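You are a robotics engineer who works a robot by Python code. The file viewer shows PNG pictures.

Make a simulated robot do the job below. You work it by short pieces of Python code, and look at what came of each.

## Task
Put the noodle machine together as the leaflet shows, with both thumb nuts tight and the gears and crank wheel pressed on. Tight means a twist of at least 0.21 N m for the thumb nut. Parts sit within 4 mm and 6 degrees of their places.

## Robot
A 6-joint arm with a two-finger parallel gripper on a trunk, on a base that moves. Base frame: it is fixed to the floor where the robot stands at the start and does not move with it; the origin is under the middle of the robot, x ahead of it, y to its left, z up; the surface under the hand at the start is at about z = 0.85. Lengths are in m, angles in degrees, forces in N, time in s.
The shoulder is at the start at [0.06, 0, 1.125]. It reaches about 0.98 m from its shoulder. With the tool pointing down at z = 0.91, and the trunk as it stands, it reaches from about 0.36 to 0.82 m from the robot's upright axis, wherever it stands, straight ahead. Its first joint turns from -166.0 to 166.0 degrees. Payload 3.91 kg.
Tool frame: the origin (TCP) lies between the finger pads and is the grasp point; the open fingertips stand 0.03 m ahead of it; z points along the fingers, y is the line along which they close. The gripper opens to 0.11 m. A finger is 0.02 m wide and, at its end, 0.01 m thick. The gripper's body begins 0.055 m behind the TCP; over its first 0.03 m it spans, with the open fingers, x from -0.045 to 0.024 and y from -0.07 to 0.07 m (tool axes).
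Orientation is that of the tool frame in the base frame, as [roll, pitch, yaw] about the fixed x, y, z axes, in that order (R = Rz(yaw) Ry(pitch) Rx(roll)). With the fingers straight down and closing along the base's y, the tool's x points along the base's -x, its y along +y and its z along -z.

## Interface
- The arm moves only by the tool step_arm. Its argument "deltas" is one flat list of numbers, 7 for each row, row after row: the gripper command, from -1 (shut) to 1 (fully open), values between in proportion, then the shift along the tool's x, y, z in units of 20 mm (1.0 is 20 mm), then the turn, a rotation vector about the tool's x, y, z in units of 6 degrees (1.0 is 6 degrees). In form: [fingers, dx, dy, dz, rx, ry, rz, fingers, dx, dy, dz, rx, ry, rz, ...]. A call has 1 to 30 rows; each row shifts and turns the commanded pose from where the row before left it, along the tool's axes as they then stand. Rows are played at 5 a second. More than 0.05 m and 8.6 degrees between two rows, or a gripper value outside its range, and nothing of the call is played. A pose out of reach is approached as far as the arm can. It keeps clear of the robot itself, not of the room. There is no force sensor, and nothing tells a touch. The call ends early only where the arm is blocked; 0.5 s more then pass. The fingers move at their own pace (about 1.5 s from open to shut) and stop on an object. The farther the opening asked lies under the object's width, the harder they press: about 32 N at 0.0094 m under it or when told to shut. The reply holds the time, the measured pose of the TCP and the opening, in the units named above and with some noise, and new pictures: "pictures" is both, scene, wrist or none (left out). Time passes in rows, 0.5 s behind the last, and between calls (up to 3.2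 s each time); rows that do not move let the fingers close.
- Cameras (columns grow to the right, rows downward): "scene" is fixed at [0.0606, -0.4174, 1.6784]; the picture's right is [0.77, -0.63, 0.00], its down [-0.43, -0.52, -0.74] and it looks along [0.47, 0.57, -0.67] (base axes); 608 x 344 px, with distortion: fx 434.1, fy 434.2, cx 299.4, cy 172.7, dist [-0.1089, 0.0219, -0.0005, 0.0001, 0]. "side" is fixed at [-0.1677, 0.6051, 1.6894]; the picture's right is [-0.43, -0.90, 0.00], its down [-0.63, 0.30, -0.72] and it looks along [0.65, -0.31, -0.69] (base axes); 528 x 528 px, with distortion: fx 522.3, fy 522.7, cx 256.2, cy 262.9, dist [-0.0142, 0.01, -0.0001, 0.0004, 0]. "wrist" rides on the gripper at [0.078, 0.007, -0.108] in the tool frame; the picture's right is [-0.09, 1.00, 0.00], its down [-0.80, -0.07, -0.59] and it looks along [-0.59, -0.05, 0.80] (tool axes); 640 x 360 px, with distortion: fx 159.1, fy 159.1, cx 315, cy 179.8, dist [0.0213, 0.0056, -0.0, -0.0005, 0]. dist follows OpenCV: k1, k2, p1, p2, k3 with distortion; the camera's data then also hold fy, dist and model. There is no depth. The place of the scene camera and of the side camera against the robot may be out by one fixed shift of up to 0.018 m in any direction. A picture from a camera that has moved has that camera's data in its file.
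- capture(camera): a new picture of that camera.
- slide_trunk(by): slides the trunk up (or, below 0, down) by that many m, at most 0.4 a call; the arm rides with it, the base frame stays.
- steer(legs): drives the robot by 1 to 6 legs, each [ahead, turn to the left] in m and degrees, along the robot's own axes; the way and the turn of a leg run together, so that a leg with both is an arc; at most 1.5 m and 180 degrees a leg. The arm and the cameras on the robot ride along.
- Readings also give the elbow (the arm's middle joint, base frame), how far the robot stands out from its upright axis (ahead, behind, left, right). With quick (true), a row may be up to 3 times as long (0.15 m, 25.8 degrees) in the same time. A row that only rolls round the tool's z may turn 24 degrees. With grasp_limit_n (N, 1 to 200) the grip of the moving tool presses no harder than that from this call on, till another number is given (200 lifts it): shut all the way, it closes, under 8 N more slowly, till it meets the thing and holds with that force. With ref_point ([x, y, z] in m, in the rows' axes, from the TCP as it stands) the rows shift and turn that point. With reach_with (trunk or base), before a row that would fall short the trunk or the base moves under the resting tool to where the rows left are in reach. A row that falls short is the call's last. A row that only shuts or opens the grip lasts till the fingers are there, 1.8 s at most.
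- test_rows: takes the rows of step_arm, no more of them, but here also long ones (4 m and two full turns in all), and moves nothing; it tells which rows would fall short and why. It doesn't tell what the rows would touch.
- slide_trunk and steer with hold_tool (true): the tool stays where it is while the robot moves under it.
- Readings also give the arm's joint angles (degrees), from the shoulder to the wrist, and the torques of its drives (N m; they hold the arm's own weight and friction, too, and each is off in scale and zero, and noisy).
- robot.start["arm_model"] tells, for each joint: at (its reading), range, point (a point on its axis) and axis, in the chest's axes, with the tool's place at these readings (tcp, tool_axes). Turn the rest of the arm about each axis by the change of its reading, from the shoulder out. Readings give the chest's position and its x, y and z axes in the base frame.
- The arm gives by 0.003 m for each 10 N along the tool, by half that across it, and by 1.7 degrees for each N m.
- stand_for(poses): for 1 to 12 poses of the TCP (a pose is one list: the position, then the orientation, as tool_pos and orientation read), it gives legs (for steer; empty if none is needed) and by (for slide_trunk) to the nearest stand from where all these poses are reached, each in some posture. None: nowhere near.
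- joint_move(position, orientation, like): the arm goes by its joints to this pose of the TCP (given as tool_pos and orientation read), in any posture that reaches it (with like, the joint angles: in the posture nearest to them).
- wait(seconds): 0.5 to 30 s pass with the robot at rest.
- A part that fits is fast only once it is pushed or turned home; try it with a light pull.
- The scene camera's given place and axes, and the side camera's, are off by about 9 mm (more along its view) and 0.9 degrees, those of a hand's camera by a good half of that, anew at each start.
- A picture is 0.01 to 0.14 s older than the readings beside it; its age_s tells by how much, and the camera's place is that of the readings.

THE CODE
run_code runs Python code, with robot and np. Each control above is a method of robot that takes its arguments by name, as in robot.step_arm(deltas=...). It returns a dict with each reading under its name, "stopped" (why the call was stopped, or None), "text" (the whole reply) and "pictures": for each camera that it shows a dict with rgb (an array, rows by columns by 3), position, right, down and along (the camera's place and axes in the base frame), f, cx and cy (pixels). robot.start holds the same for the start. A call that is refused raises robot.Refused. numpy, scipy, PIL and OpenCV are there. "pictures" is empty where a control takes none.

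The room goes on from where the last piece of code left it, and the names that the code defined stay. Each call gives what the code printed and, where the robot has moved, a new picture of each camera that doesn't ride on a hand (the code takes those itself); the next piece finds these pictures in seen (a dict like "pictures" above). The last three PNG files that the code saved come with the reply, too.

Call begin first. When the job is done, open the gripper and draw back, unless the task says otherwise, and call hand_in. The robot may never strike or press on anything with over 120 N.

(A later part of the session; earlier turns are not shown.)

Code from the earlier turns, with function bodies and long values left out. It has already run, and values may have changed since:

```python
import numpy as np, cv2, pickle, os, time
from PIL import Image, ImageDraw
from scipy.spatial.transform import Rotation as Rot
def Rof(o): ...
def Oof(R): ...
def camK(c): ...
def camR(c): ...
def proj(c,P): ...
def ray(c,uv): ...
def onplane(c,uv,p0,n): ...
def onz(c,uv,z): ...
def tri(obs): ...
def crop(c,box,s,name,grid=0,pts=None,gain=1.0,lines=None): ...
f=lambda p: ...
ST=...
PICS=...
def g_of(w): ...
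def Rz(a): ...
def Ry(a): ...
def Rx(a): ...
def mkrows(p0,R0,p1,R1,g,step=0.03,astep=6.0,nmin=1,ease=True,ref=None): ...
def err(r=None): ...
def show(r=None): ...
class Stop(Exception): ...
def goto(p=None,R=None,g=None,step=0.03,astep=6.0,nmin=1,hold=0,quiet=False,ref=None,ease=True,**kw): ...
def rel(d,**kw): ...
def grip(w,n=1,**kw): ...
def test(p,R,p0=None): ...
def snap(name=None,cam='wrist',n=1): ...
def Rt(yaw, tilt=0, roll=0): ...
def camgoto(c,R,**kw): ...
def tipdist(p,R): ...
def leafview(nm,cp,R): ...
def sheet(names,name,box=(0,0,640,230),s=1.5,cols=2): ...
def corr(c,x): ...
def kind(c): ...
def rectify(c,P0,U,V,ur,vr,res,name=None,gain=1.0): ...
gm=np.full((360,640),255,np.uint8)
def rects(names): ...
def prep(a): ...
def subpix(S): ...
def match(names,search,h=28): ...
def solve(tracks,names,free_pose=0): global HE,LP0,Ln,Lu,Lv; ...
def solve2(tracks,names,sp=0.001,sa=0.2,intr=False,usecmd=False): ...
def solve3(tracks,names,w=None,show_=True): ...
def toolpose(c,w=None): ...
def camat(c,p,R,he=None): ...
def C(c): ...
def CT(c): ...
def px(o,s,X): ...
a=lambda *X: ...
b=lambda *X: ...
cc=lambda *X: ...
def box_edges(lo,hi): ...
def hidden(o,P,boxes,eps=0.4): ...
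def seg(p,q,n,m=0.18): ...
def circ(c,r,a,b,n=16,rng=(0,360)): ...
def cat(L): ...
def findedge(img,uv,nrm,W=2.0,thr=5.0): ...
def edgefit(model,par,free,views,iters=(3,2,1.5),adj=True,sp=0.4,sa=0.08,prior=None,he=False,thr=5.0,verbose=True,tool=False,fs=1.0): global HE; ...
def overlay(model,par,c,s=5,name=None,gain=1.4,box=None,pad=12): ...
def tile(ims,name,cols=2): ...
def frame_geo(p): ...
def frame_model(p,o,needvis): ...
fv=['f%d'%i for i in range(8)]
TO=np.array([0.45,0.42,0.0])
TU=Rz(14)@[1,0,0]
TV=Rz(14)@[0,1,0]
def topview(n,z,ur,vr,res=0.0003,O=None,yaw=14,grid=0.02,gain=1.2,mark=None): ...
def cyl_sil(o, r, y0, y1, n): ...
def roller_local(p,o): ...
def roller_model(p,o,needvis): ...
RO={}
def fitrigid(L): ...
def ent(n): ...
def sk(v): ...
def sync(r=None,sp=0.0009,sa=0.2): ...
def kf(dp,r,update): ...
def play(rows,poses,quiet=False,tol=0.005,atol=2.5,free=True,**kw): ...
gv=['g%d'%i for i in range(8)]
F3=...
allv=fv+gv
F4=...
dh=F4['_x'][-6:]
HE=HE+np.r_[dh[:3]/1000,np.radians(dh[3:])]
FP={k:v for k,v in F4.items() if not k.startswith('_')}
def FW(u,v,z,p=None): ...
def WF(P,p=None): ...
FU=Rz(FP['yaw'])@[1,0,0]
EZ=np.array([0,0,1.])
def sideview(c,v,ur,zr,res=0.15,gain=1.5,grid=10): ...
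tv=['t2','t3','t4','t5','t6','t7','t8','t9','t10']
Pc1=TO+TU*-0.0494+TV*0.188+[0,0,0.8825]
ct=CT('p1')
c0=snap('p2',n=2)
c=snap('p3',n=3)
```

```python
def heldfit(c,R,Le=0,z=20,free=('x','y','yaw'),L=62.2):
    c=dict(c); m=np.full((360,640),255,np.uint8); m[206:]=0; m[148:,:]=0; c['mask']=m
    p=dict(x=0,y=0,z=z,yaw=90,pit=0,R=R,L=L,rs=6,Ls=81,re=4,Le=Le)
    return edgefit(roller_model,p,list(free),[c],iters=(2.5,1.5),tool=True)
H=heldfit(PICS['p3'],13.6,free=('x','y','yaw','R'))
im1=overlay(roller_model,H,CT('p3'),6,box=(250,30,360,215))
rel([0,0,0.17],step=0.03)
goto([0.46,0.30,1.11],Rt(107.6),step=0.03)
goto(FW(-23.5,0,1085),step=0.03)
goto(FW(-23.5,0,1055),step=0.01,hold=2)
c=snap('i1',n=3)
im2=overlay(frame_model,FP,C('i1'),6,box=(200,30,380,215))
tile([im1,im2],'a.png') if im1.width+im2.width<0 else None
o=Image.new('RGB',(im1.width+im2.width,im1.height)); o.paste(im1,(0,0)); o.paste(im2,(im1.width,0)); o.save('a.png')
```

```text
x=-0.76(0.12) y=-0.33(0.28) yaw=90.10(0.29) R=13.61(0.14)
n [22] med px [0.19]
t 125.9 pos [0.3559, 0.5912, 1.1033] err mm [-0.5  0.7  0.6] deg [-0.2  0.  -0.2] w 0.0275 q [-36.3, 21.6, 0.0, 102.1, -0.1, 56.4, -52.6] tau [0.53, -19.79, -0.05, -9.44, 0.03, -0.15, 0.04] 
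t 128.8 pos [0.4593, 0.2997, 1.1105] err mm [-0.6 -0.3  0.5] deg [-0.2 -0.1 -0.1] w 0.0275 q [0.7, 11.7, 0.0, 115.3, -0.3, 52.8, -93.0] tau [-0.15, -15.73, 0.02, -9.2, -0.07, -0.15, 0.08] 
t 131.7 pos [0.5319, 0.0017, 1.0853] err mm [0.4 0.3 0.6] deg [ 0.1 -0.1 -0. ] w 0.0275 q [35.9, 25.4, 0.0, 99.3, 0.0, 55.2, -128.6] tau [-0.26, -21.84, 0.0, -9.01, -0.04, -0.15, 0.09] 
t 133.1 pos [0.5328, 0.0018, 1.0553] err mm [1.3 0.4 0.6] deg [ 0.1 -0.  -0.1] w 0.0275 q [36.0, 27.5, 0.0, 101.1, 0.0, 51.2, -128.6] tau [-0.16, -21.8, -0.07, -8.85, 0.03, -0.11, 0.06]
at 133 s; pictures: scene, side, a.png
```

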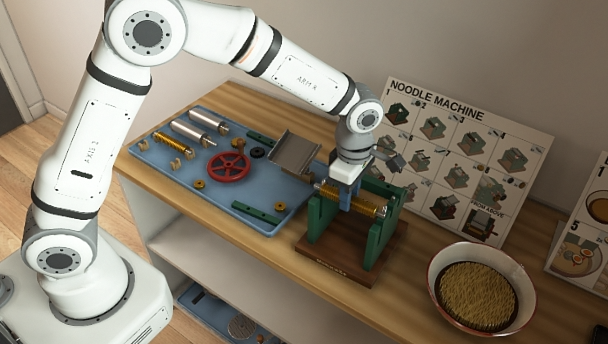

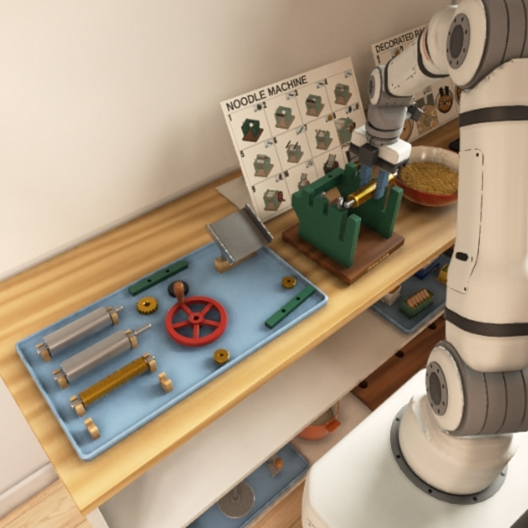

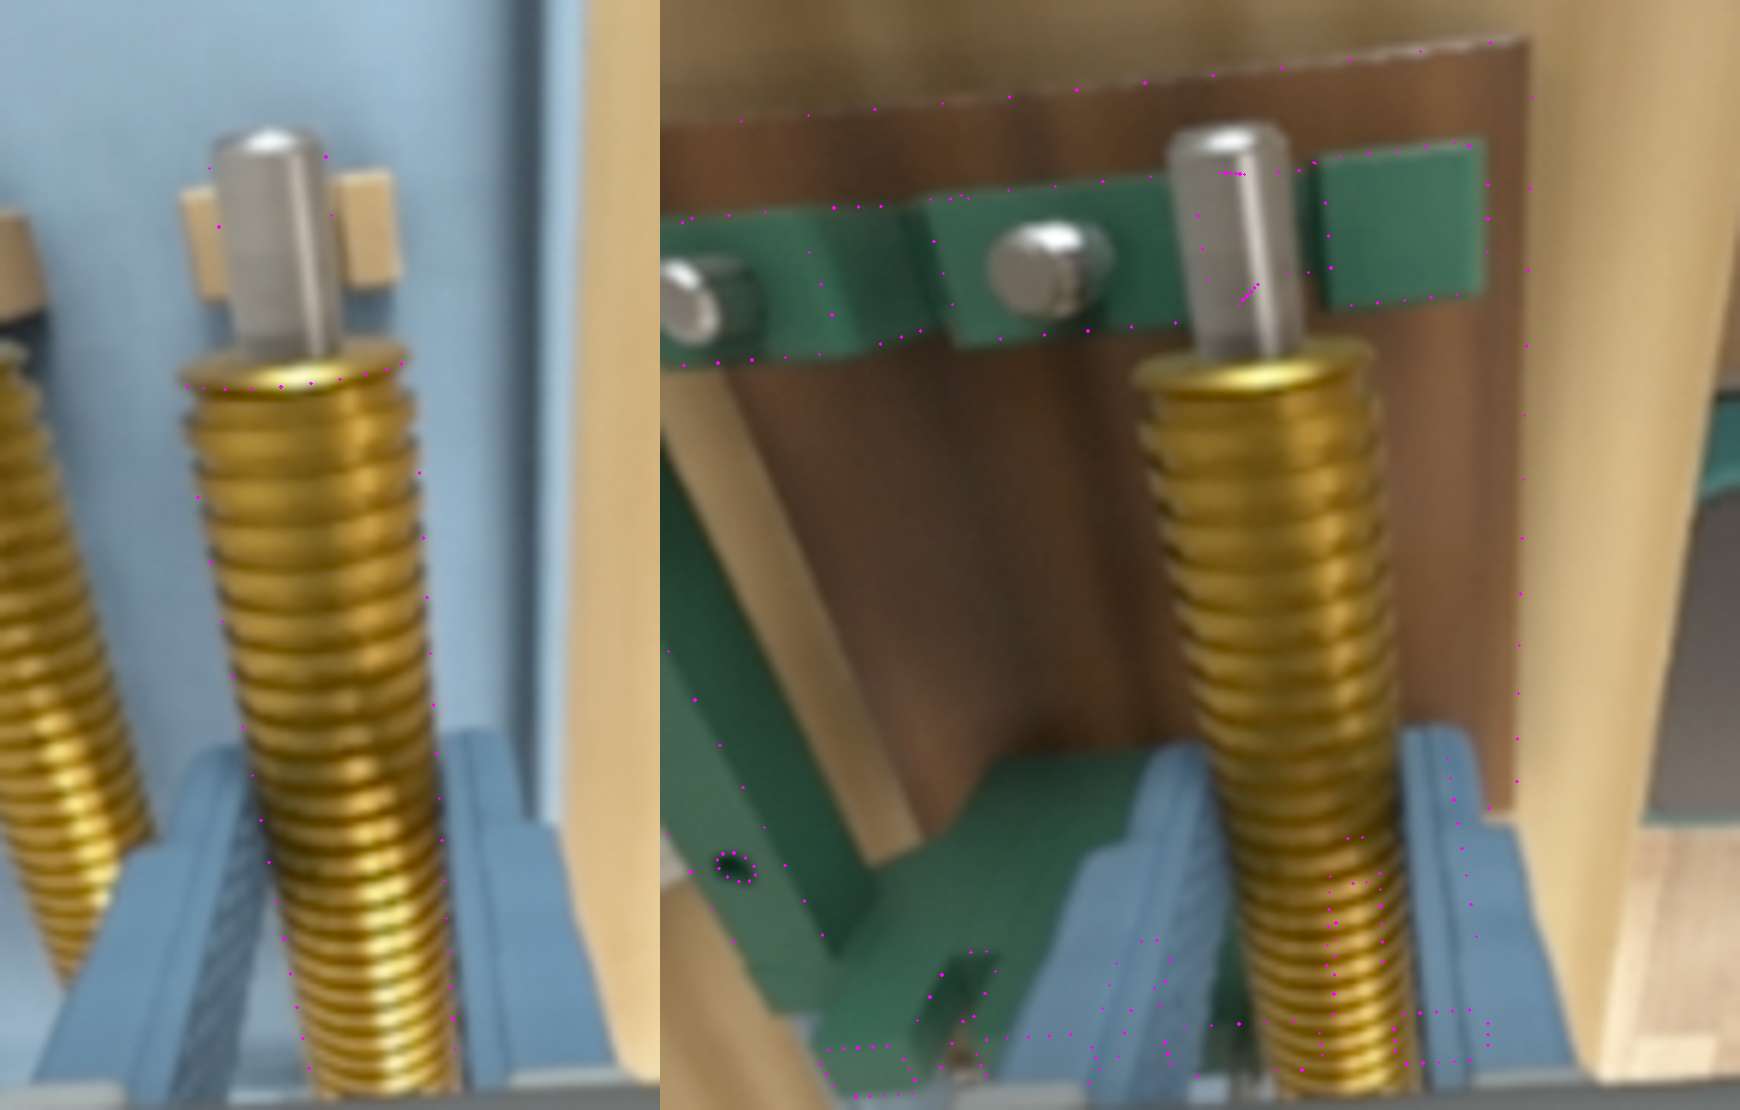

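```python
lib7=r'''
def maskpoly(polys,base=True):
    m=gm.copy() if base else np.full((360,640),255,np.uint8)
    if base=='body':
        m=np.full((360,640),255,np.uint8); cv2.fillPoly(m,[np.array([(0,360),(130,262),(160,215),(237,210),(432,200),(455,212),(470,255),(560,360)])],0)
    for p in polys: cv2.fillPoly(m,[np.array(p,np.int32)],0)
    return m
def toolmask(c,boxes,w=None):
    # boxes in tool frame (mm) + fingers
    ct=CT(c); w=(c['read']['width'] if w is None else w)*500; polys=[]
    boxes=list(boxes)+[((-11,w-1,-55),(11,w+15,29)),((-11,-w-15,-55),(11,-w+1,29))]
    for lo,hi in boxes:
        P=np.array([[x,y,z] for x in (lo[0],hi[0]) for y in (lo[1],hi[1]) for z in (lo[2],hi[2])])/1000
        polys.append(cv2.convexHull(np.clip(proj(ct,P),-2000,2000).astype(np.float32)).reshape(-1,2))
    return cv2.erode(maskpoly(polys,'body'),np.ones((5,5),np.uint8))
def locate(c,boxes=(),sp=0.8,sa=0.12,verbose=True,iters=(2,1.5)):
    c=PICS[c] if isinstance(c,str) else c
    c['mask']=toolmask(c,boxes); c.pop('adj',None)
    F=edgefit(frame_model,FP,[],[c],iters=iters,sp=sp,sa=sa,verbose=False); d=F['_adj'][0]
    c['adj']=np.r_[d[:3]/1000,np.radians(d[3:])]; p,R=toolpose(c)
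    if verbose: print('n',len(F['_obs'][0][0]),'tool in frame',WF(p).round(2),'cmd',WF(c['cmd_p']).round(2),'rot vs cmd (frame axes)',(Rz(-FP['yaw'])@np.degrees(Rot.from_matrix(R@c['cmd_R'].T).as_rotvec())).round(2))
    return p,R
def rollbox(R,Le=84): return [((-64,-R,20-R),(65,R,20+R)),((60,-7,13),(Le,7,27))]
def roller_in_frame(H,p,R):
    ax=Rz(H['yaw'])@Rx(H['pit'])@[0,1,0]; c=np.array([H['x'],H['y'],H['z']])
    for s in (-72,0,72): print('  v~%d'%s,WF(p+R@(c+ax*s)/1000).round(2))
'''
open('lib7.py','w').write(lib7); exec(lib7)
p,R=locate('i1',rollbox(14)); roller_in_frame(H,p,R)
goto(FW(-23.5,-0.5,1039),step=0.005,hold=2)
c=snap('i2',n=3); p,R=locate('i2',rollbox(14)); roller_in_frame(H,p,R)
overlay(frame_model,FP,C('i2'),8,'a.png',box=(230,30,370,130));
```

```text
n 141 tool in frame [ -22.87    0.03 1055.05] cmd [ -23.36    0.   1055.05] rot vs cmd (frame axes) [-0.13  0.04 -0.1 ]
  v~-72 [ -22.84  -71.26 1035.22]
  v~0 [ -22.55    0.74 1035.05]
  v~72 [ -22.26   72.74 1034.87]
t 134.6 pos [0.5336, 0.001, 1.0384] err mm [ 1.9  0.1 -0.2] deg [ 0.1 -0.  -0.1] w 0.0275 q [36.0, 28.8, 0.0, 101.9, 0.1, 49.2, -128.6] tau [-0.01, -21.48, -0.06, -8.94, 0.05, -0.16, 0.12] 
n 131 tool in frame [ -22.75   -0.21 1039.  ] cmd [ -23.32   -0.54 1038.96] rot vs cmd (frame axes) [-0.12  0.03 -0.17]
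  v~-72 [ -22.78  -71.49 1019.16]
  v~0 [ -22.43    0.5  1019.  ]
  v~72 [ -22.07   72.5  1018.84]
at 135 s; pictures: scene, side, a.png
```

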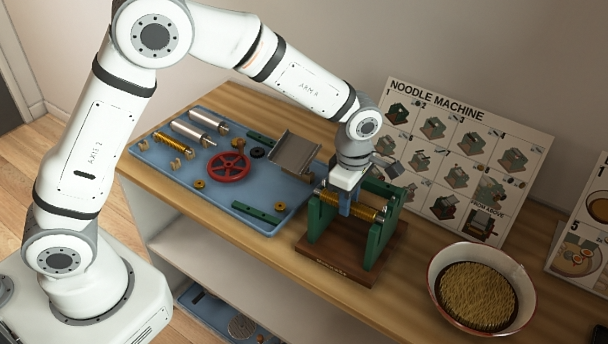

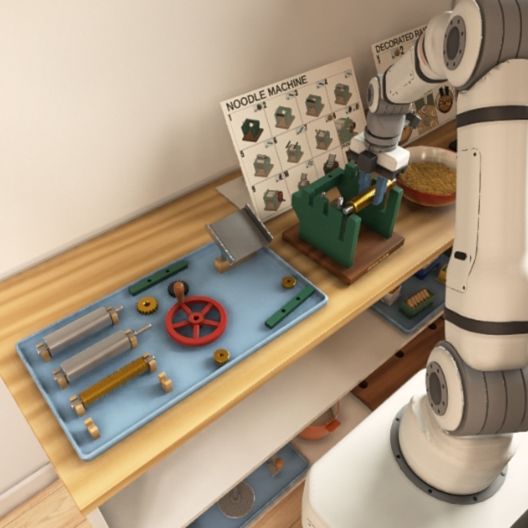

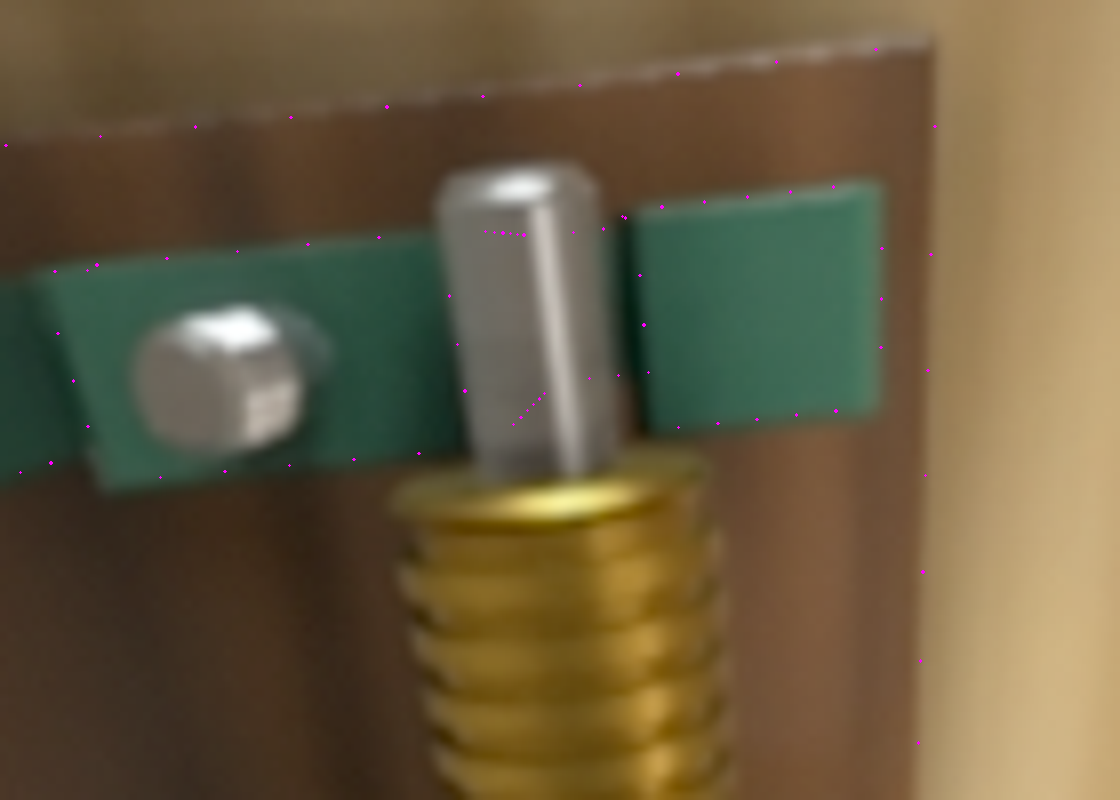

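```python
goto(ST['p']-FU*0.0009,Rz(0.15)@ST['R'],free=False)
for z in (1027,1015,995,975,968):
    goto(np.r_[ST['p'][:2],z/1000],step=0.004,free=False,tol=0.004)
c=snap('i3',n=3); p,R=locate('i3',rollbox(14)); roller_in_frame(H,p,R)
overlay(frame_model,FP,C('i3'),4,'a.png',box=(120,0,480,215));
```

```text
t 135.2 pos [0.5309, 0.0006, 1.0396] err mm [ 0. -0.  1.] deg [ 0.  -0.1  0.3] w 0.0275 q [36.1, 28.8, 0.0, 102.0, 0.0, 49.1, -129.1] tau [0.35, -21.71, 0.02, -8.83, -0.02, -0.04, 0.07] 
t 136.8 pos [0.532, 0.0013, 1.0262] err mm [ 1.1  0.7 -0.8] deg [ 0.  -0.1  0.3] w 0.0275 q [36.0, 29.8, 0.0, 102.5, 0.1, 47.6, -129.1] tau [0.55, -21.91, -0.13, -8.28, -0.09, 0.02, -0.04] 
t 137.8 pos [0.5311, 0.0012, 1.0146] err mm [ 0.2  0.6 -0.4] deg [ 0.1 -0.  -0.1] w 0.0275 q [36.0, 30.7, 0.0, 103.2, 0.2, 46.0, -128.9] tau [0.94, -21.86, 0.1, -7.15, -0.35, 0.18, -0.08] 
t 139.6 pos [0.5317, 0.0017, 0.9945] err mm [ 0.8  1.1 -0.5] deg [-0.1 -0.1  0.1] w 0.0275 q [35.9, 32.5, 0.0, 103.9, 0.0, 43.5, -128.9] tau [0.09, -22.93, 0.05, -7.41, -0.17, 0.32, -0.08] 
t 141.7 pos [0.5321, 0.0022, 0.9761] err mm [1.2 1.6 1.1] deg [-0.   0.   0.1] w 0.0275 q [36.0, 34.4, 0.0, 104.2, 0.0, 41.2, -129.0] tau [1.13, -22.95, 0.08, -7.35, -0.14, 0.05, -0.02] 
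t 142.8 pos [0.5314, 0.0, 0.9673] err mm [ 0.5 -0.6 -0.7] deg [ 0.  -0.1  0. ] w 0.0275 q [36.1, 35.2, 0.0, 104.3, 0.2, 40.5, -129.1] tau [0.98, -22.82, -0.26, -7.41, -0.3, 0.14, -0.08] 
n 63 tool in frame [-24.26  -0.38 968.21] cmd [-24.22  -0.54 968.35] rot vs cmd (frame axes) [ 0.11 -0.16  0.08]
  v~-72 [-23.73 -71.58 948.08]
  v~0 [-23.87   0.42 948.21]
  v~72 [-24.01  72.42 948.34]
at 143 s; pictures: scene, side, a.png
```

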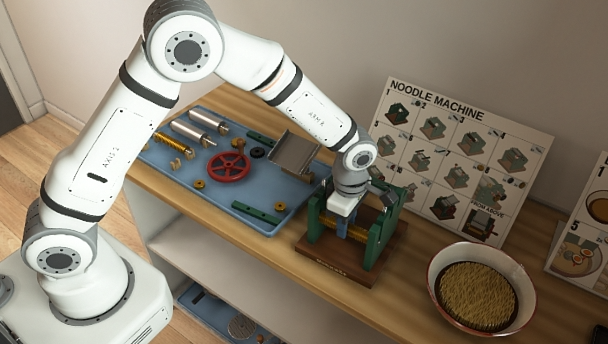

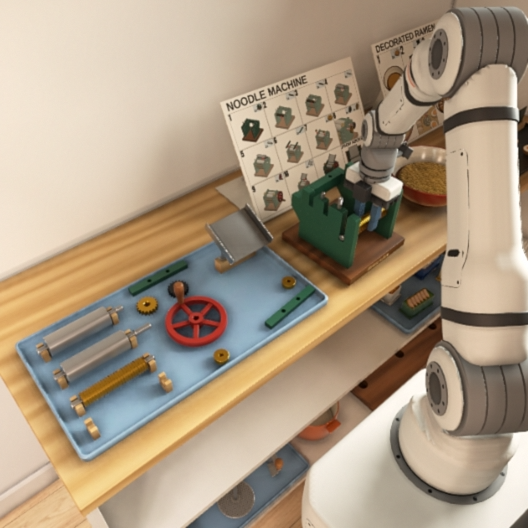

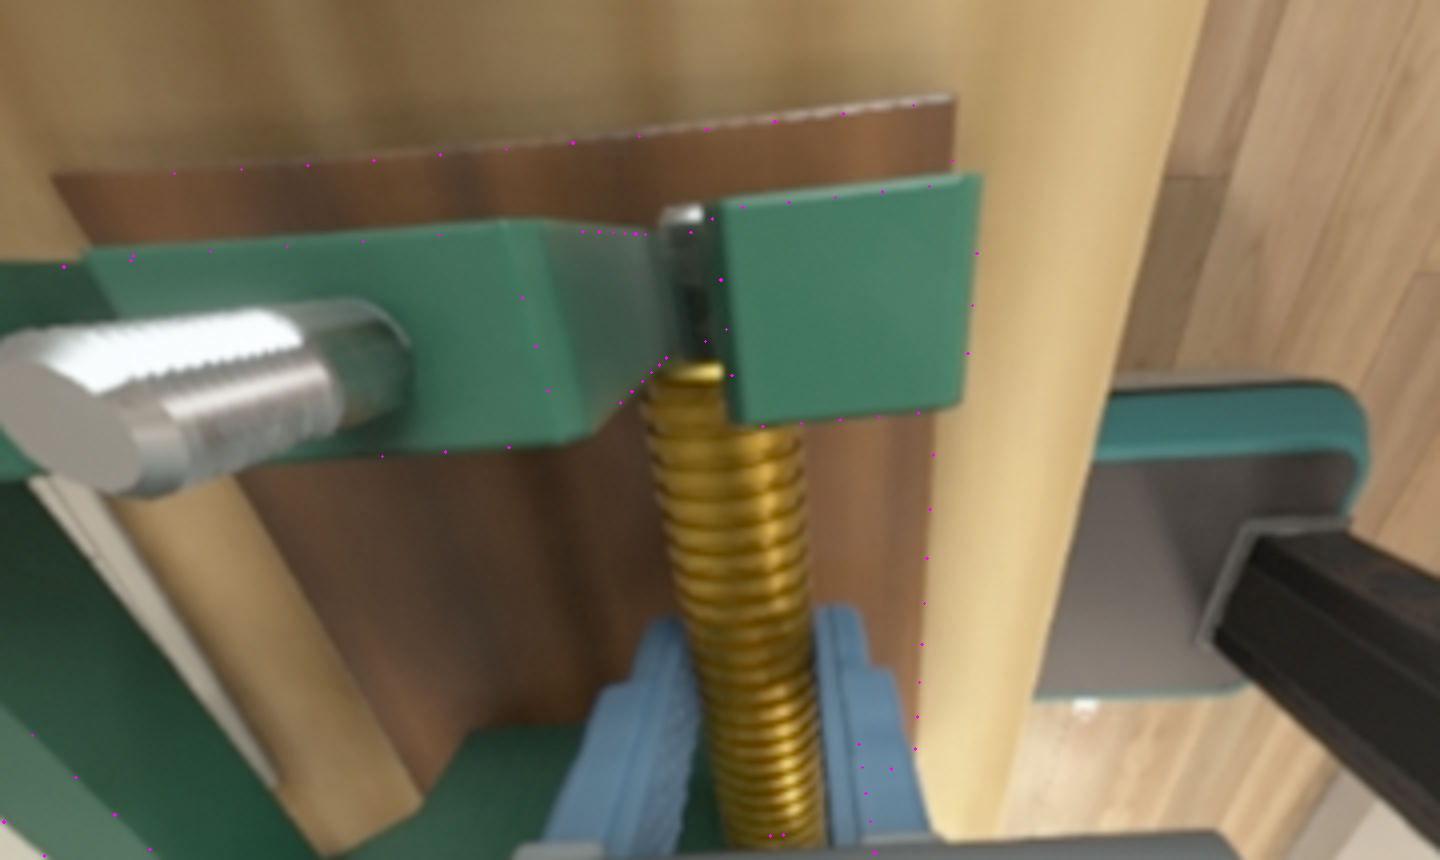

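```python
rel([0,0,-0.002],free=False)
grip(0.042,free=False)
c=snap('i4',n=2)
rel([0,0,0.13],step=0.02,hold=1)
c=snap('i5',n=3); p,R=locate('i5')
def inframe_roller(views,u,z,R,Le=0,free=('x','y','z')):
    P=FW(u,0,z)*1000; p=dict(x=P[0],y=P[1],z=P[2],yaw=FP['yaw'],R=R,L=62.2,rs=6,Ls=81,re=4,Le=Le)
    q=edgefit(roller_model,p,list(free),views,iters=(2,1.5),adj=False); print('in frame',WF(np.array([q['x'],q['y'],q['z']])/1000).round(2)); return q
tile([crop(PICS['i4'],(230,30,380,215),5,None),crop(PICS['i5'],(230,30,380,215),5,None)],'a.png')
goto([0.46,0.30,1.11],Rt(104),step=0.04)
Pc2=TO+TU*0.0054+TV*0.1885+[0,0,0.8825]
goto(Pc2+[0,0,0.10],step=0.04)
goto(Pc2+[0,0,0.055],step=0.015)
goto(Pc2+[0,0,0.020],step=0.008,hold=1)
grip(0.0,free=False); grip(0.0,2,free=False)
rel([0,0,0.03],step=0.006,hold=2)
c=snap('p4',n=3); H=heldfit(c,13.6,free=('x','y','yaw','R')); overlay(roller_model,H,CT(c),5,'b.png',box=(230,30,380,215));
```

```text
t 143.4 pos [0.5318, 0.0015, 0.9664] err mm [0.9 0.9 0.4] deg [ 0.  -0.1  0.1] w 0.0275 q [36.0, 35.3, 0.0, 104.4, 0.1, 40.2, -129.1] tau [0.87, -23.04, 0.02, -6.71, -0.09, 0.14, -0.06] 
t 144.1 pos [0.5309, 0.0024, 0.9669] err mm [0.  1.8 0.9] deg [ 0.1 -0.2  0. ] w 0.0423 q [36.1, 35.3, 0.0, 104.5, 0.1, 40.1, -129.1] tau [0.19, -19.68, 0.0, -6.4, 0.01, 0.02, 0.04] 
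t 146.5 pos [0.5307, 0.0017, 1.0962] err mm [-0.2  1.   0.2] deg [ 0.  -0.1  0.1] w 0.0423 q [36.1, 24.5, 0.0, 98.8, 0.1, 56.6, -129.0] tau [0.31, -17.44, -0.19, -7.5, 0.08, -0.13, 0.06] 
n 198 tool in frame [ -24.2     0.08 1096.9 ] cmd [ -24.19   -0.45 1096.37] rot vs cmd (frame axes) [-0.06  0.03  0.07]
t 148.8 pos [0.4589, 0.3014, 1.1097] err mm [-1.   1.3 -0.2] deg [-0.3  0.   0.2] w 0.0423 q [0.4, 11.9, 0.0, 115.2, -0.4, 52.9, -89.4] tau [-0.29, -13.82, -0.17, -7.19, 0.11, -0.12, 0.02] 
t 151.4 pos [0.4094, 0.6029, 0.9851] err mm [-0.1 -1.2  2.3] deg [-0.3  0.   0.3] w 0.0423 q [-32.9, 36.5, 0.0, 98.6, -0.3, 45.1, -56.3] tau [0.56, -21.0, 0.16, -6.08, 0.13, -0.17, 0.01] 
t 152.7 pos [0.4095, 0.605, 0.9377] err mm [-0.1  0.8  0.2] deg [-0.2  0.   0.3] w 0.0423 q [-32.9, 41.0, 0.0, 99.1, -0.2, 40.1, -56.2] tau [0.48, -21.97, -0.06, -5.92, 0.04, -0.12, 0.01] 
t 154.2 pos [0.4103, 0.6041, 0.9022] err mm [ 0.6 -0.1 -0.2] deg [-0.3  0.   0.3] w 0.0423 q [-32.9, 44.6, 0.0, 99.1, -0.3, 36.6, -56.2] tau [0.3, -22.24, 0.04, -5.84, 0.06, -0.13, 0.06] 
t 155.0 pos [0.4104, 0.6042, 0.902] err mm [ 0.7  0.  -0.4] deg [-0.3  0.   0.3] w 0.0274 q [-32.9, 44.6, 0.0, 99.0, -0.2, 36.6, -56.2] tau [0.19, -22.02, -0.06, -5.86, -0.03, -0.07, 0.09] 
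t 155.5 pos [0.4104, 0.6042, 0.902] err mm [ 0.7  0.  -0.4] deg [-0.3  0.   0.3] w 0.0274 q [-32.9, 44.6, 0.0, 99.0, -0.3, 36.6, -56.2] tau [0.27, -21.64, 0.06, -6.04, -0.13, -0.02, 0.16] 
t 157.2 pos [0.4106, 0.6055, 0.932] err mm [ 0.9  1.3 -0.3] deg [-0.3  0.   0.3] w 0.0 q [-32.9, 41.5, 0.0, 99.0, -0.2, 39.7, -56.3] tau [0.34, -21.26, 0.04, -6.22, 0.04, -0.07, 0.06] 
x=-0.28(0.15) y=0.64(0.53) yaw=89.42(0.63) R=12.86(0.23)
n [17] med px [0.33]
at 157 s; pictures: scene, side, a.png, b.png
```

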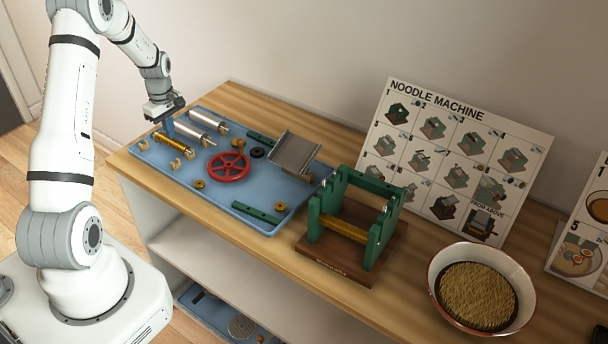

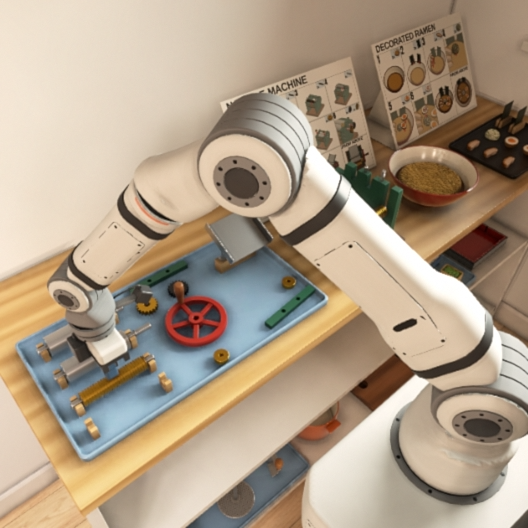

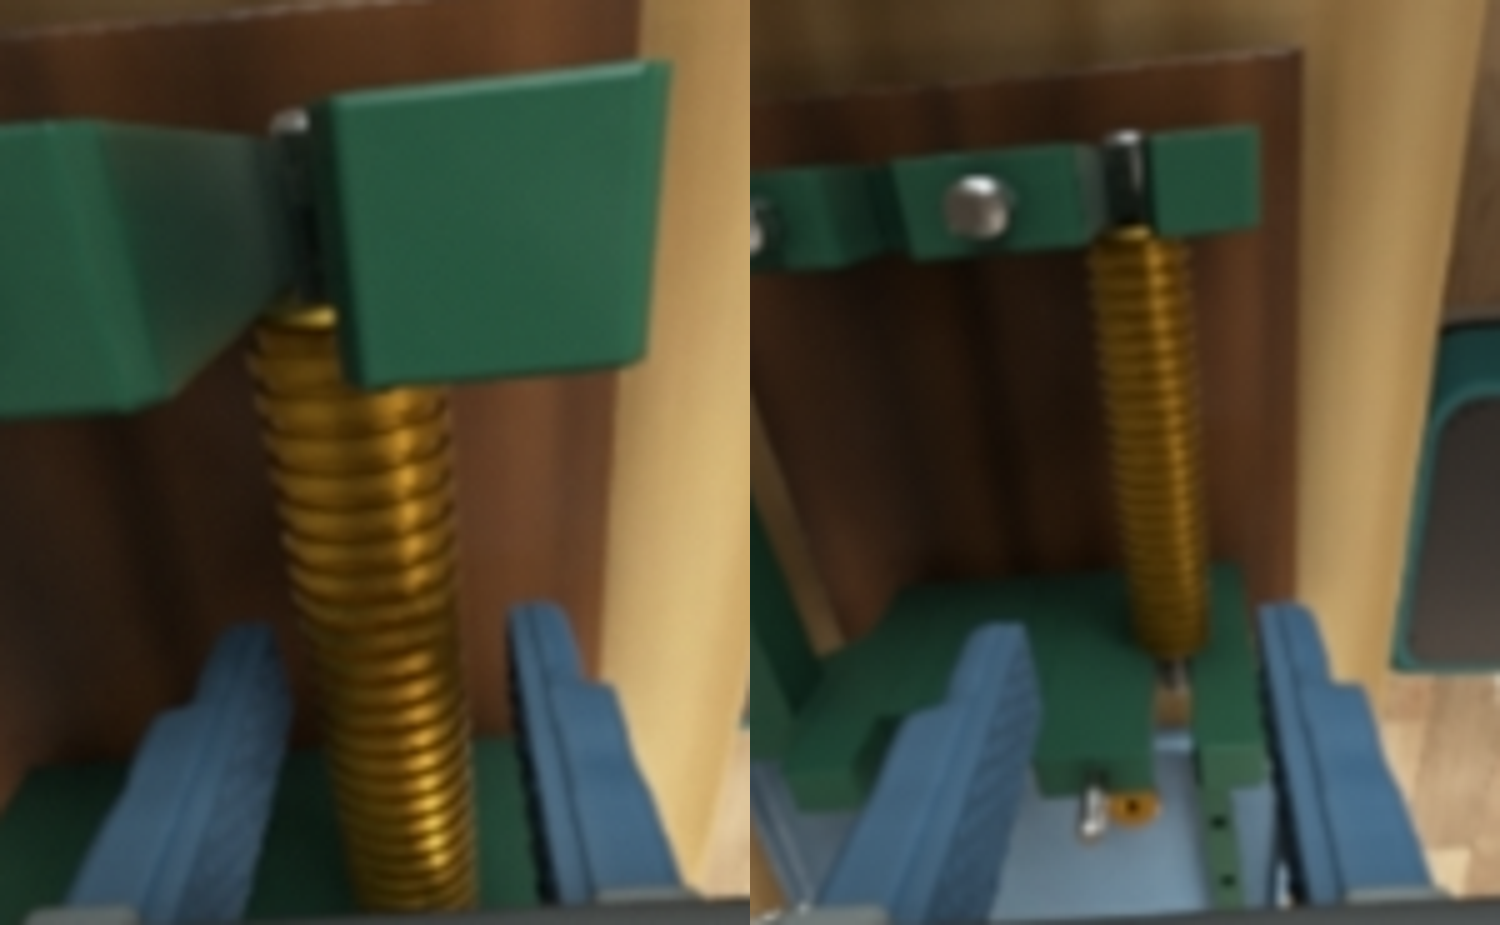

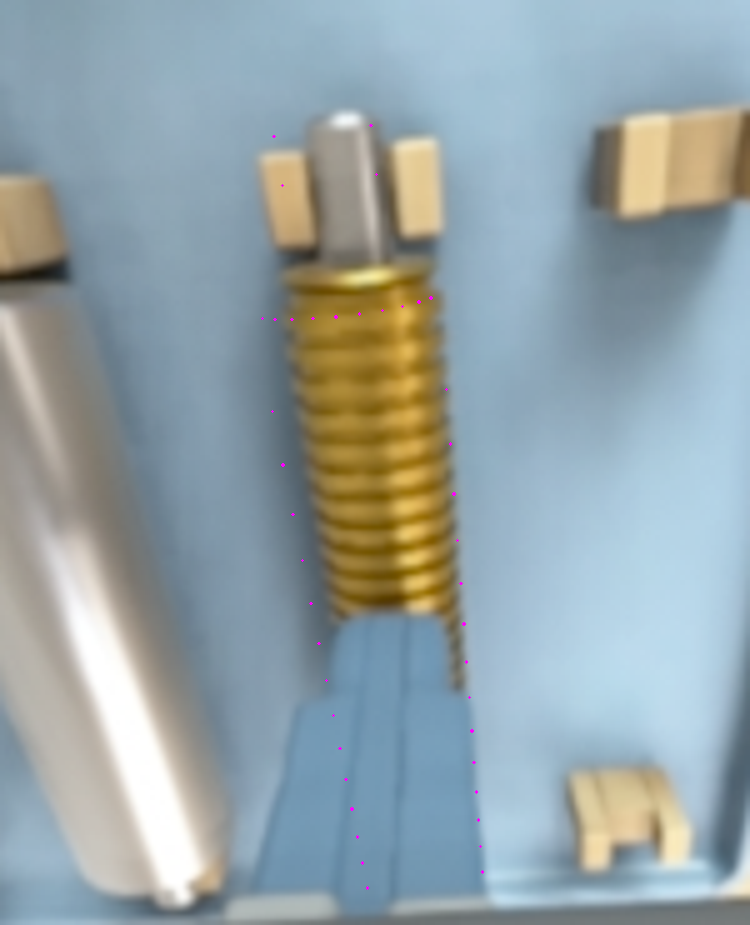

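```python
grip(0.042,free=False)
c=snap('p5',n=3); c['mask']=toolmask(c,[])
q=edgefit(roller_model,RO['c2'],['x','y','yaw'],[c],iters=(2,1.5),adj=False); print(Rz(-14)@(np.array([q['x'],q['y'],0])-TO*1000))
im0=overlay(roller_model,q,C(c),4,box=(230,30,380,215))
goto(Pc2+[0,0,0.010],step=0.008,hold=1)
grip(0.0,free=False); grip(0.0,2,free=False); robot.wait(seconds=1.0)
ims=[im0,crop(snap(),(230,30,380,215),4,None)]
rel([0,0,0.004],step=0.002,hold=1,free=False); ims.append(crop(snap(),(230,30,380,215),4,None))
rel([0,0,0.008],step=0.003,hold=1,free=False); ims.append(crop(snap(),(230,30,380,215),4,None))
r=robot.wait(seconds=2.0); show(r); ims.append(crop(snap(),(230,30,380,215),4,None))
tile(ims,'a.png',3)
```

```text
t 158.4 pos [0.4092, 0.6048, 0.9338] err mm [-0.5  0.6  1.5] deg [ 0.1 -0.3  0.4] w 0.042 q [-32.9, 41.3, 0.0, 99.5, -0.2, 39.1, -56.3] tau [0.23, -21.57, -0.09, -6.14, 0.02, -0.09, 0.05] 
x=410.65(0.11) y=604.46(0.13) yaw=14.09(0.16)
n [47] med px [0.22]
[  6.4448 188.5036   0.    ]
t 159.9 pos [0.4105, 0.6034, 0.8937] err mm [ 0.8 -0.8  1.1] deg [ 0.1 -0.3  0.3] w 0.042 q [-32.9, 45.5, 0.0, 99.3, -0.2, 35.1, -56.3] tau [0.22, -22.35, -0.01, -5.35, 0.04, -0.14, 0.08] 
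t 160.9 pos [0.4108, 0.6036, 0.8936] err mm [ 1.1 -0.6  1. ] deg [ 0.1 -0.3  0.3] w 0.0272 q [-32.9, 45.5, 0.0, 99.2, -0.2, 35.1, -56.3] tau [0.15, -21.38, -0.12, -5.55, -0.22, 0.04, 0.2] 
t 161.4 pos [0.4106, 0.6036, 0.8936] err mm [ 0.9 -0.6  1. ] deg [ 0.  -0.3  0.3] w 0.0272 q [-32.9, 45.5, 0.0, 99.2, -0.2, 35.2, -56.3] tau [0.21, -21.87, -0.11, -5.35, 0.23, -0.28, -0.09] 
t 163.4 pos [0.4093, 0.6045, 0.8942] err mm [-0.4  0.3 -2.4] deg [-0.  -0.2  0.3] w 0.0272 q [-32.9, 45.3, 0.0, 99.3, -0.2, 35.3, -56.3] tau [0.17, -25.73, -0.01, -7.21, 0.08, -0.07, 0.05] 
t 164.5 pos [0.4106, 0.6047, 0.9044] err mm [ 0.9  0.5 -0.2] deg [-0.  -0.2  0.3] w 0.0272 q [-32.8, 44.2, 0.0, 99.4, -0.2, 36.3, -56.3] tau [0.15, -25.04, 0.16, -7.53, 0.03, 0.0, 0.04] 
t 166.5 pos [0.4106, 0.6047, 0.9043] err mm [ 0.9  0.5 -0.3] deg [ 0.  -0.3  0.3] w 0.0272 q [-32.8, 44.2, 0.0, 99.4, -0.2, 36.3, -56.3] tau [0.27, -25.04, 0.2, -6.93, 0.03, -0.05, 0.05]
at 167 s; pictures: scene, side, a.png
```

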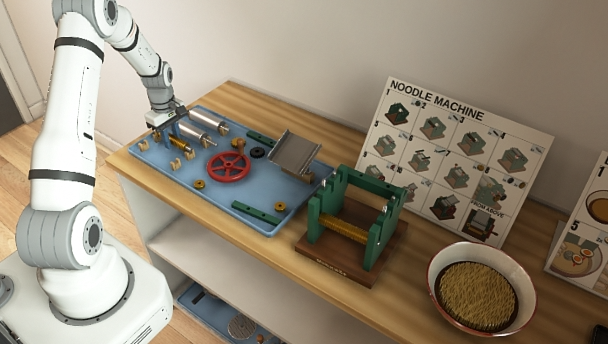

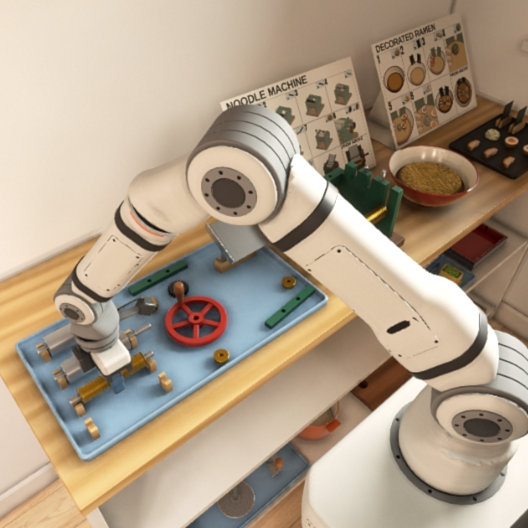

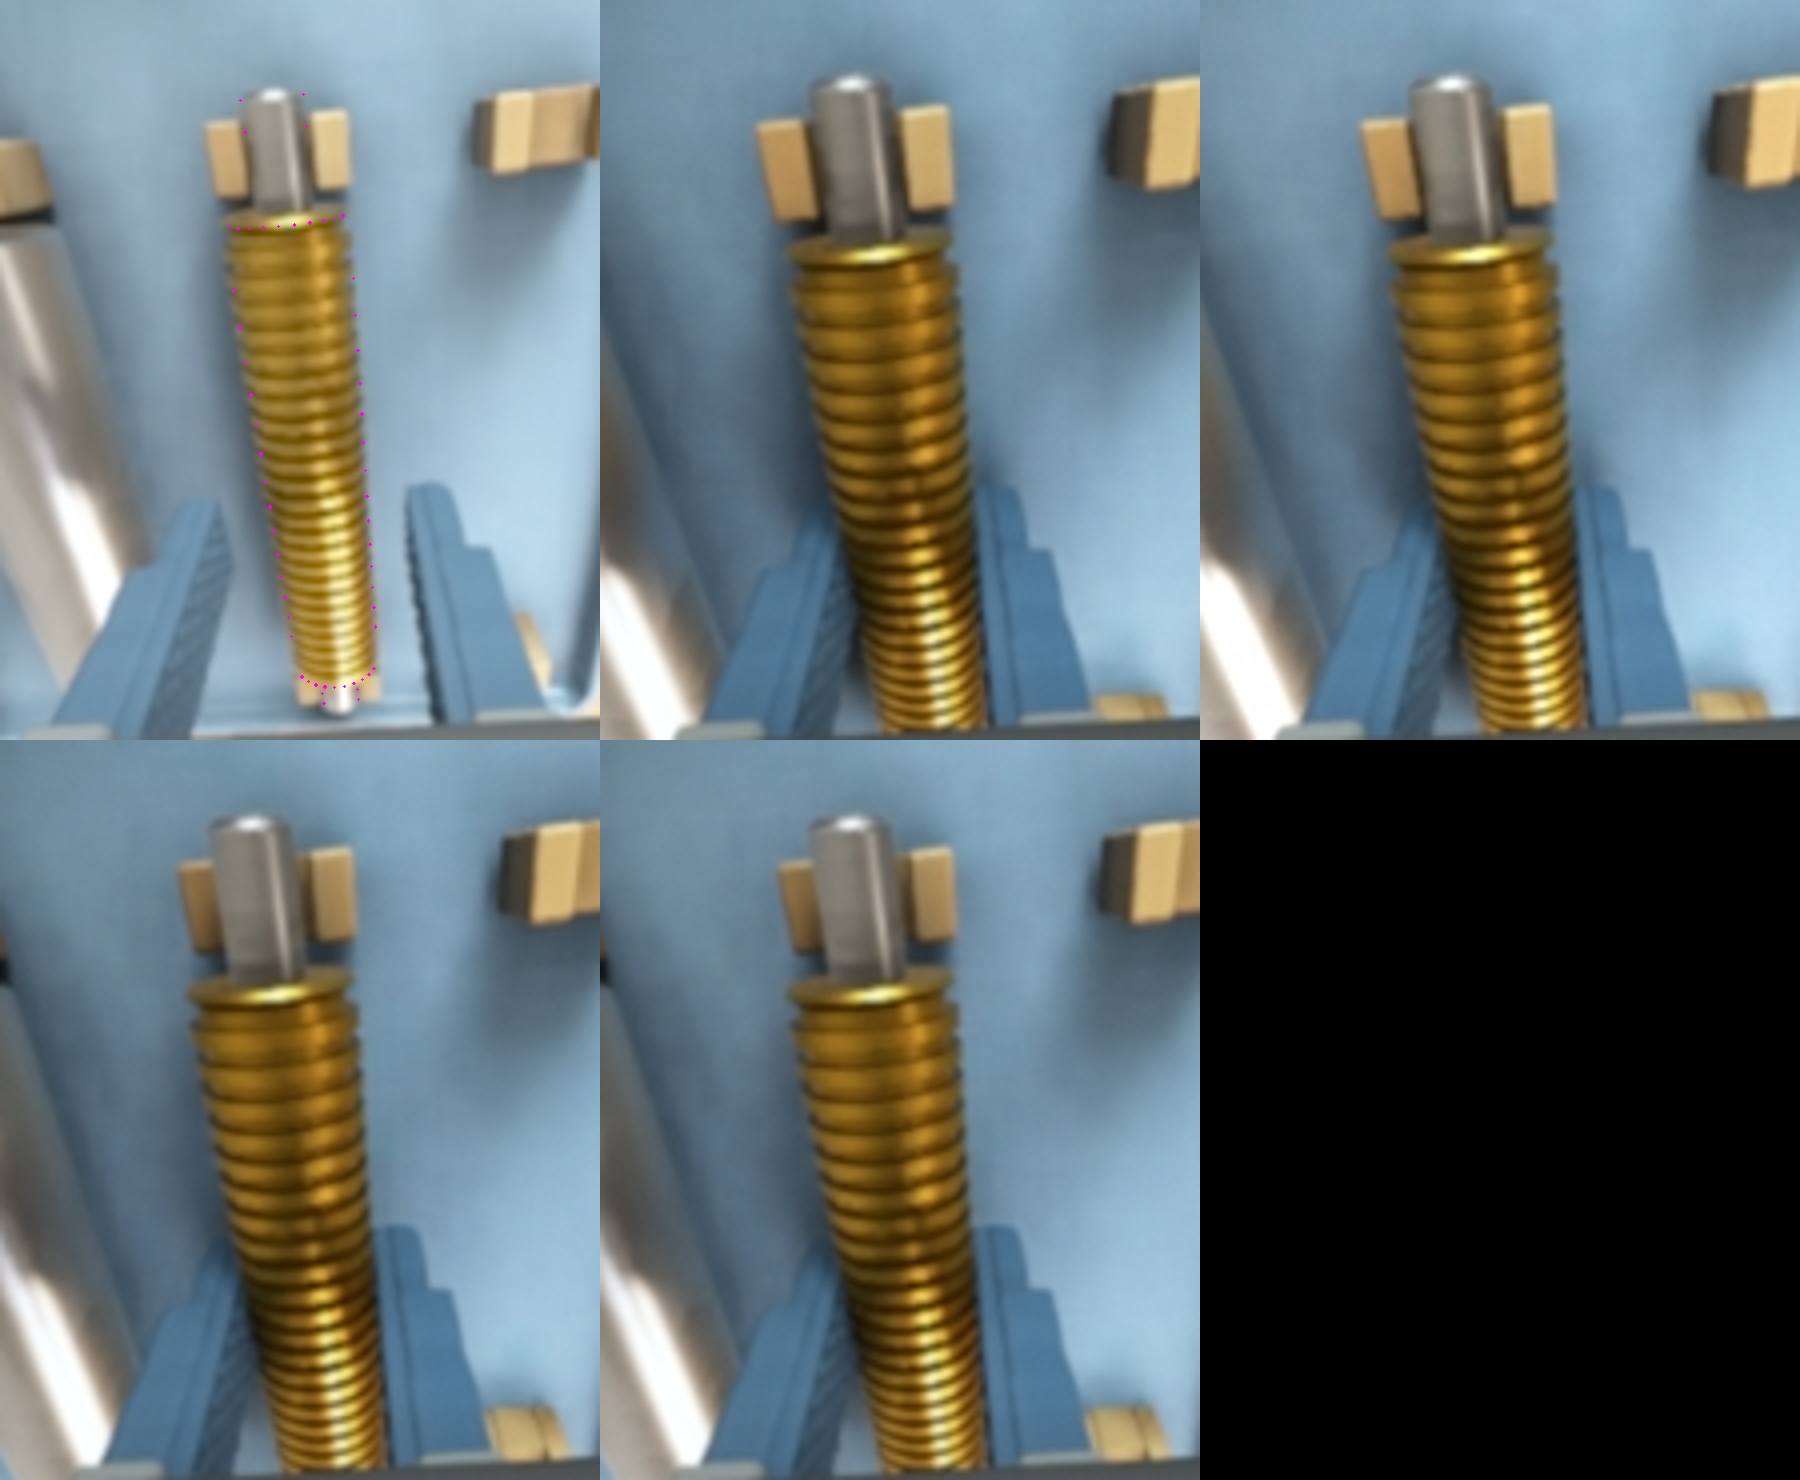

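```python
rel([0,0,0.03],step=0.008)
c=snap('p6',n=3); H=heldfit(c,13.6,z=10.5,free=('x','y','yaw','R'))
rel([0,0,0.17],step=0.025)
goto([0.46,0.30,1.11],Rt(107.7),step=0.025)
goto(FW(-24,-0.3,1080),step=0.025)
goto(FW(-24,-0.3,1031),step=0.008,hold=2)
def rollbox(R,Le=84,z=20): return [((-64,-R,z-R),(65,R,z+R)),((60,-7,z-7),(Le,7,z+7))]
c=snap('i6',n=3); H=heldfit(c,13.6,z=10.5,free=('x','y','yaw','R')); p,R=locate('i6',rollbox(14,z=10.5)); roller_in_frame(H,p,R)
tile([overlay(frame_model,FP,C('i6'),5,None,box=(220,20,380,215)),overlay(roller_model,H,CT(c),5,None,box=(220,20,380,215))],'a.png')
```

```text
t 167.9 pos [0.4105, 0.6041, 0.9347] err mm [ 0.8 -0.1  0.1] deg [ 0.1 -0.3  0.3] w 0.0272 q [-32.9, 41.1, 0.0, 99.5, -0.2, 39.3, -56.3] tau [-0.04, -24.23, 0.08, -7.42, 0.06, -0.08, 0.08] 
x=0.03(0.11) y=-0.17(0.29) yaw=89.94(0.29) R=13.64(0.13)
n [20] med px [0.16]
t 169.8 pos [0.4102, 0.6038, 1.1038] err mm [ 0.5 -0.3 -0.8] deg [-0.  -0.2  0.3] w 0.0272 q [-32.8, 27.3, 0.0, 92.8, -0.2, 59.8, -56.4] tau [0.5, -22.17, 0.05, -10.01, 0.05, -0.13, 0.02] 
t 173.0 pos [0.4605, 0.2998, 1.1088] err mm [ 0.5 -0.2 -1.1] deg [ 0.2  0.1 -0.3] w 0.0272 q [0.7, 11.9, 0.0, 115.2, 0.2, 52.9, -93.3] tau [-0.3, -16.1, 0.11, -9.42, -0.03, 0.0, 0.09] 
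t 176.4 pos [0.5311, 0.0008, 1.0801] err mm [ 0.1 -0.1  0.4] deg [ 0.1  0.  -0.3] w 0.0272 q [36.2, 25.7, 0.0, 99.8, 0.1, 54.6, -128.8] tau [-0.11, -21.82, -0.06, -9.03, -0.01, -0.14, 0.09] 
t 178.5 pos [0.5316, 0.0005, 1.0297] err mm [ 0.6 -0.4 -0.8] deg [ 0.1  0.  -0.3] w 0.0272 q [36.1, 29.5, 0.0, 102.3, 0.2, 48.3, -128.7] tau [0.05, -21.94, -0.01, -8.66, 0.08, -0.04, 0.02] 
x=0.03(0.10) y=-0.85(0.48) yaw=90.56(0.40) R=13.40(0.25)
n [20] med px [0.13]
n 124 tool in frame [ -24.07   -0.28 1030.69] cmd [ -24.     -0.34 1030.87] rot vs cmd (frame axes) [-0.07  0.15 -0.35]
  v~-72 [ -24.33  -72.32 1020.25]
  v~0 [ -23.24   -0.32 1020.19]
  v~72 [ -22.15   71.67 1020.12]
at 179 s; pictures: scene, side, a.png
```

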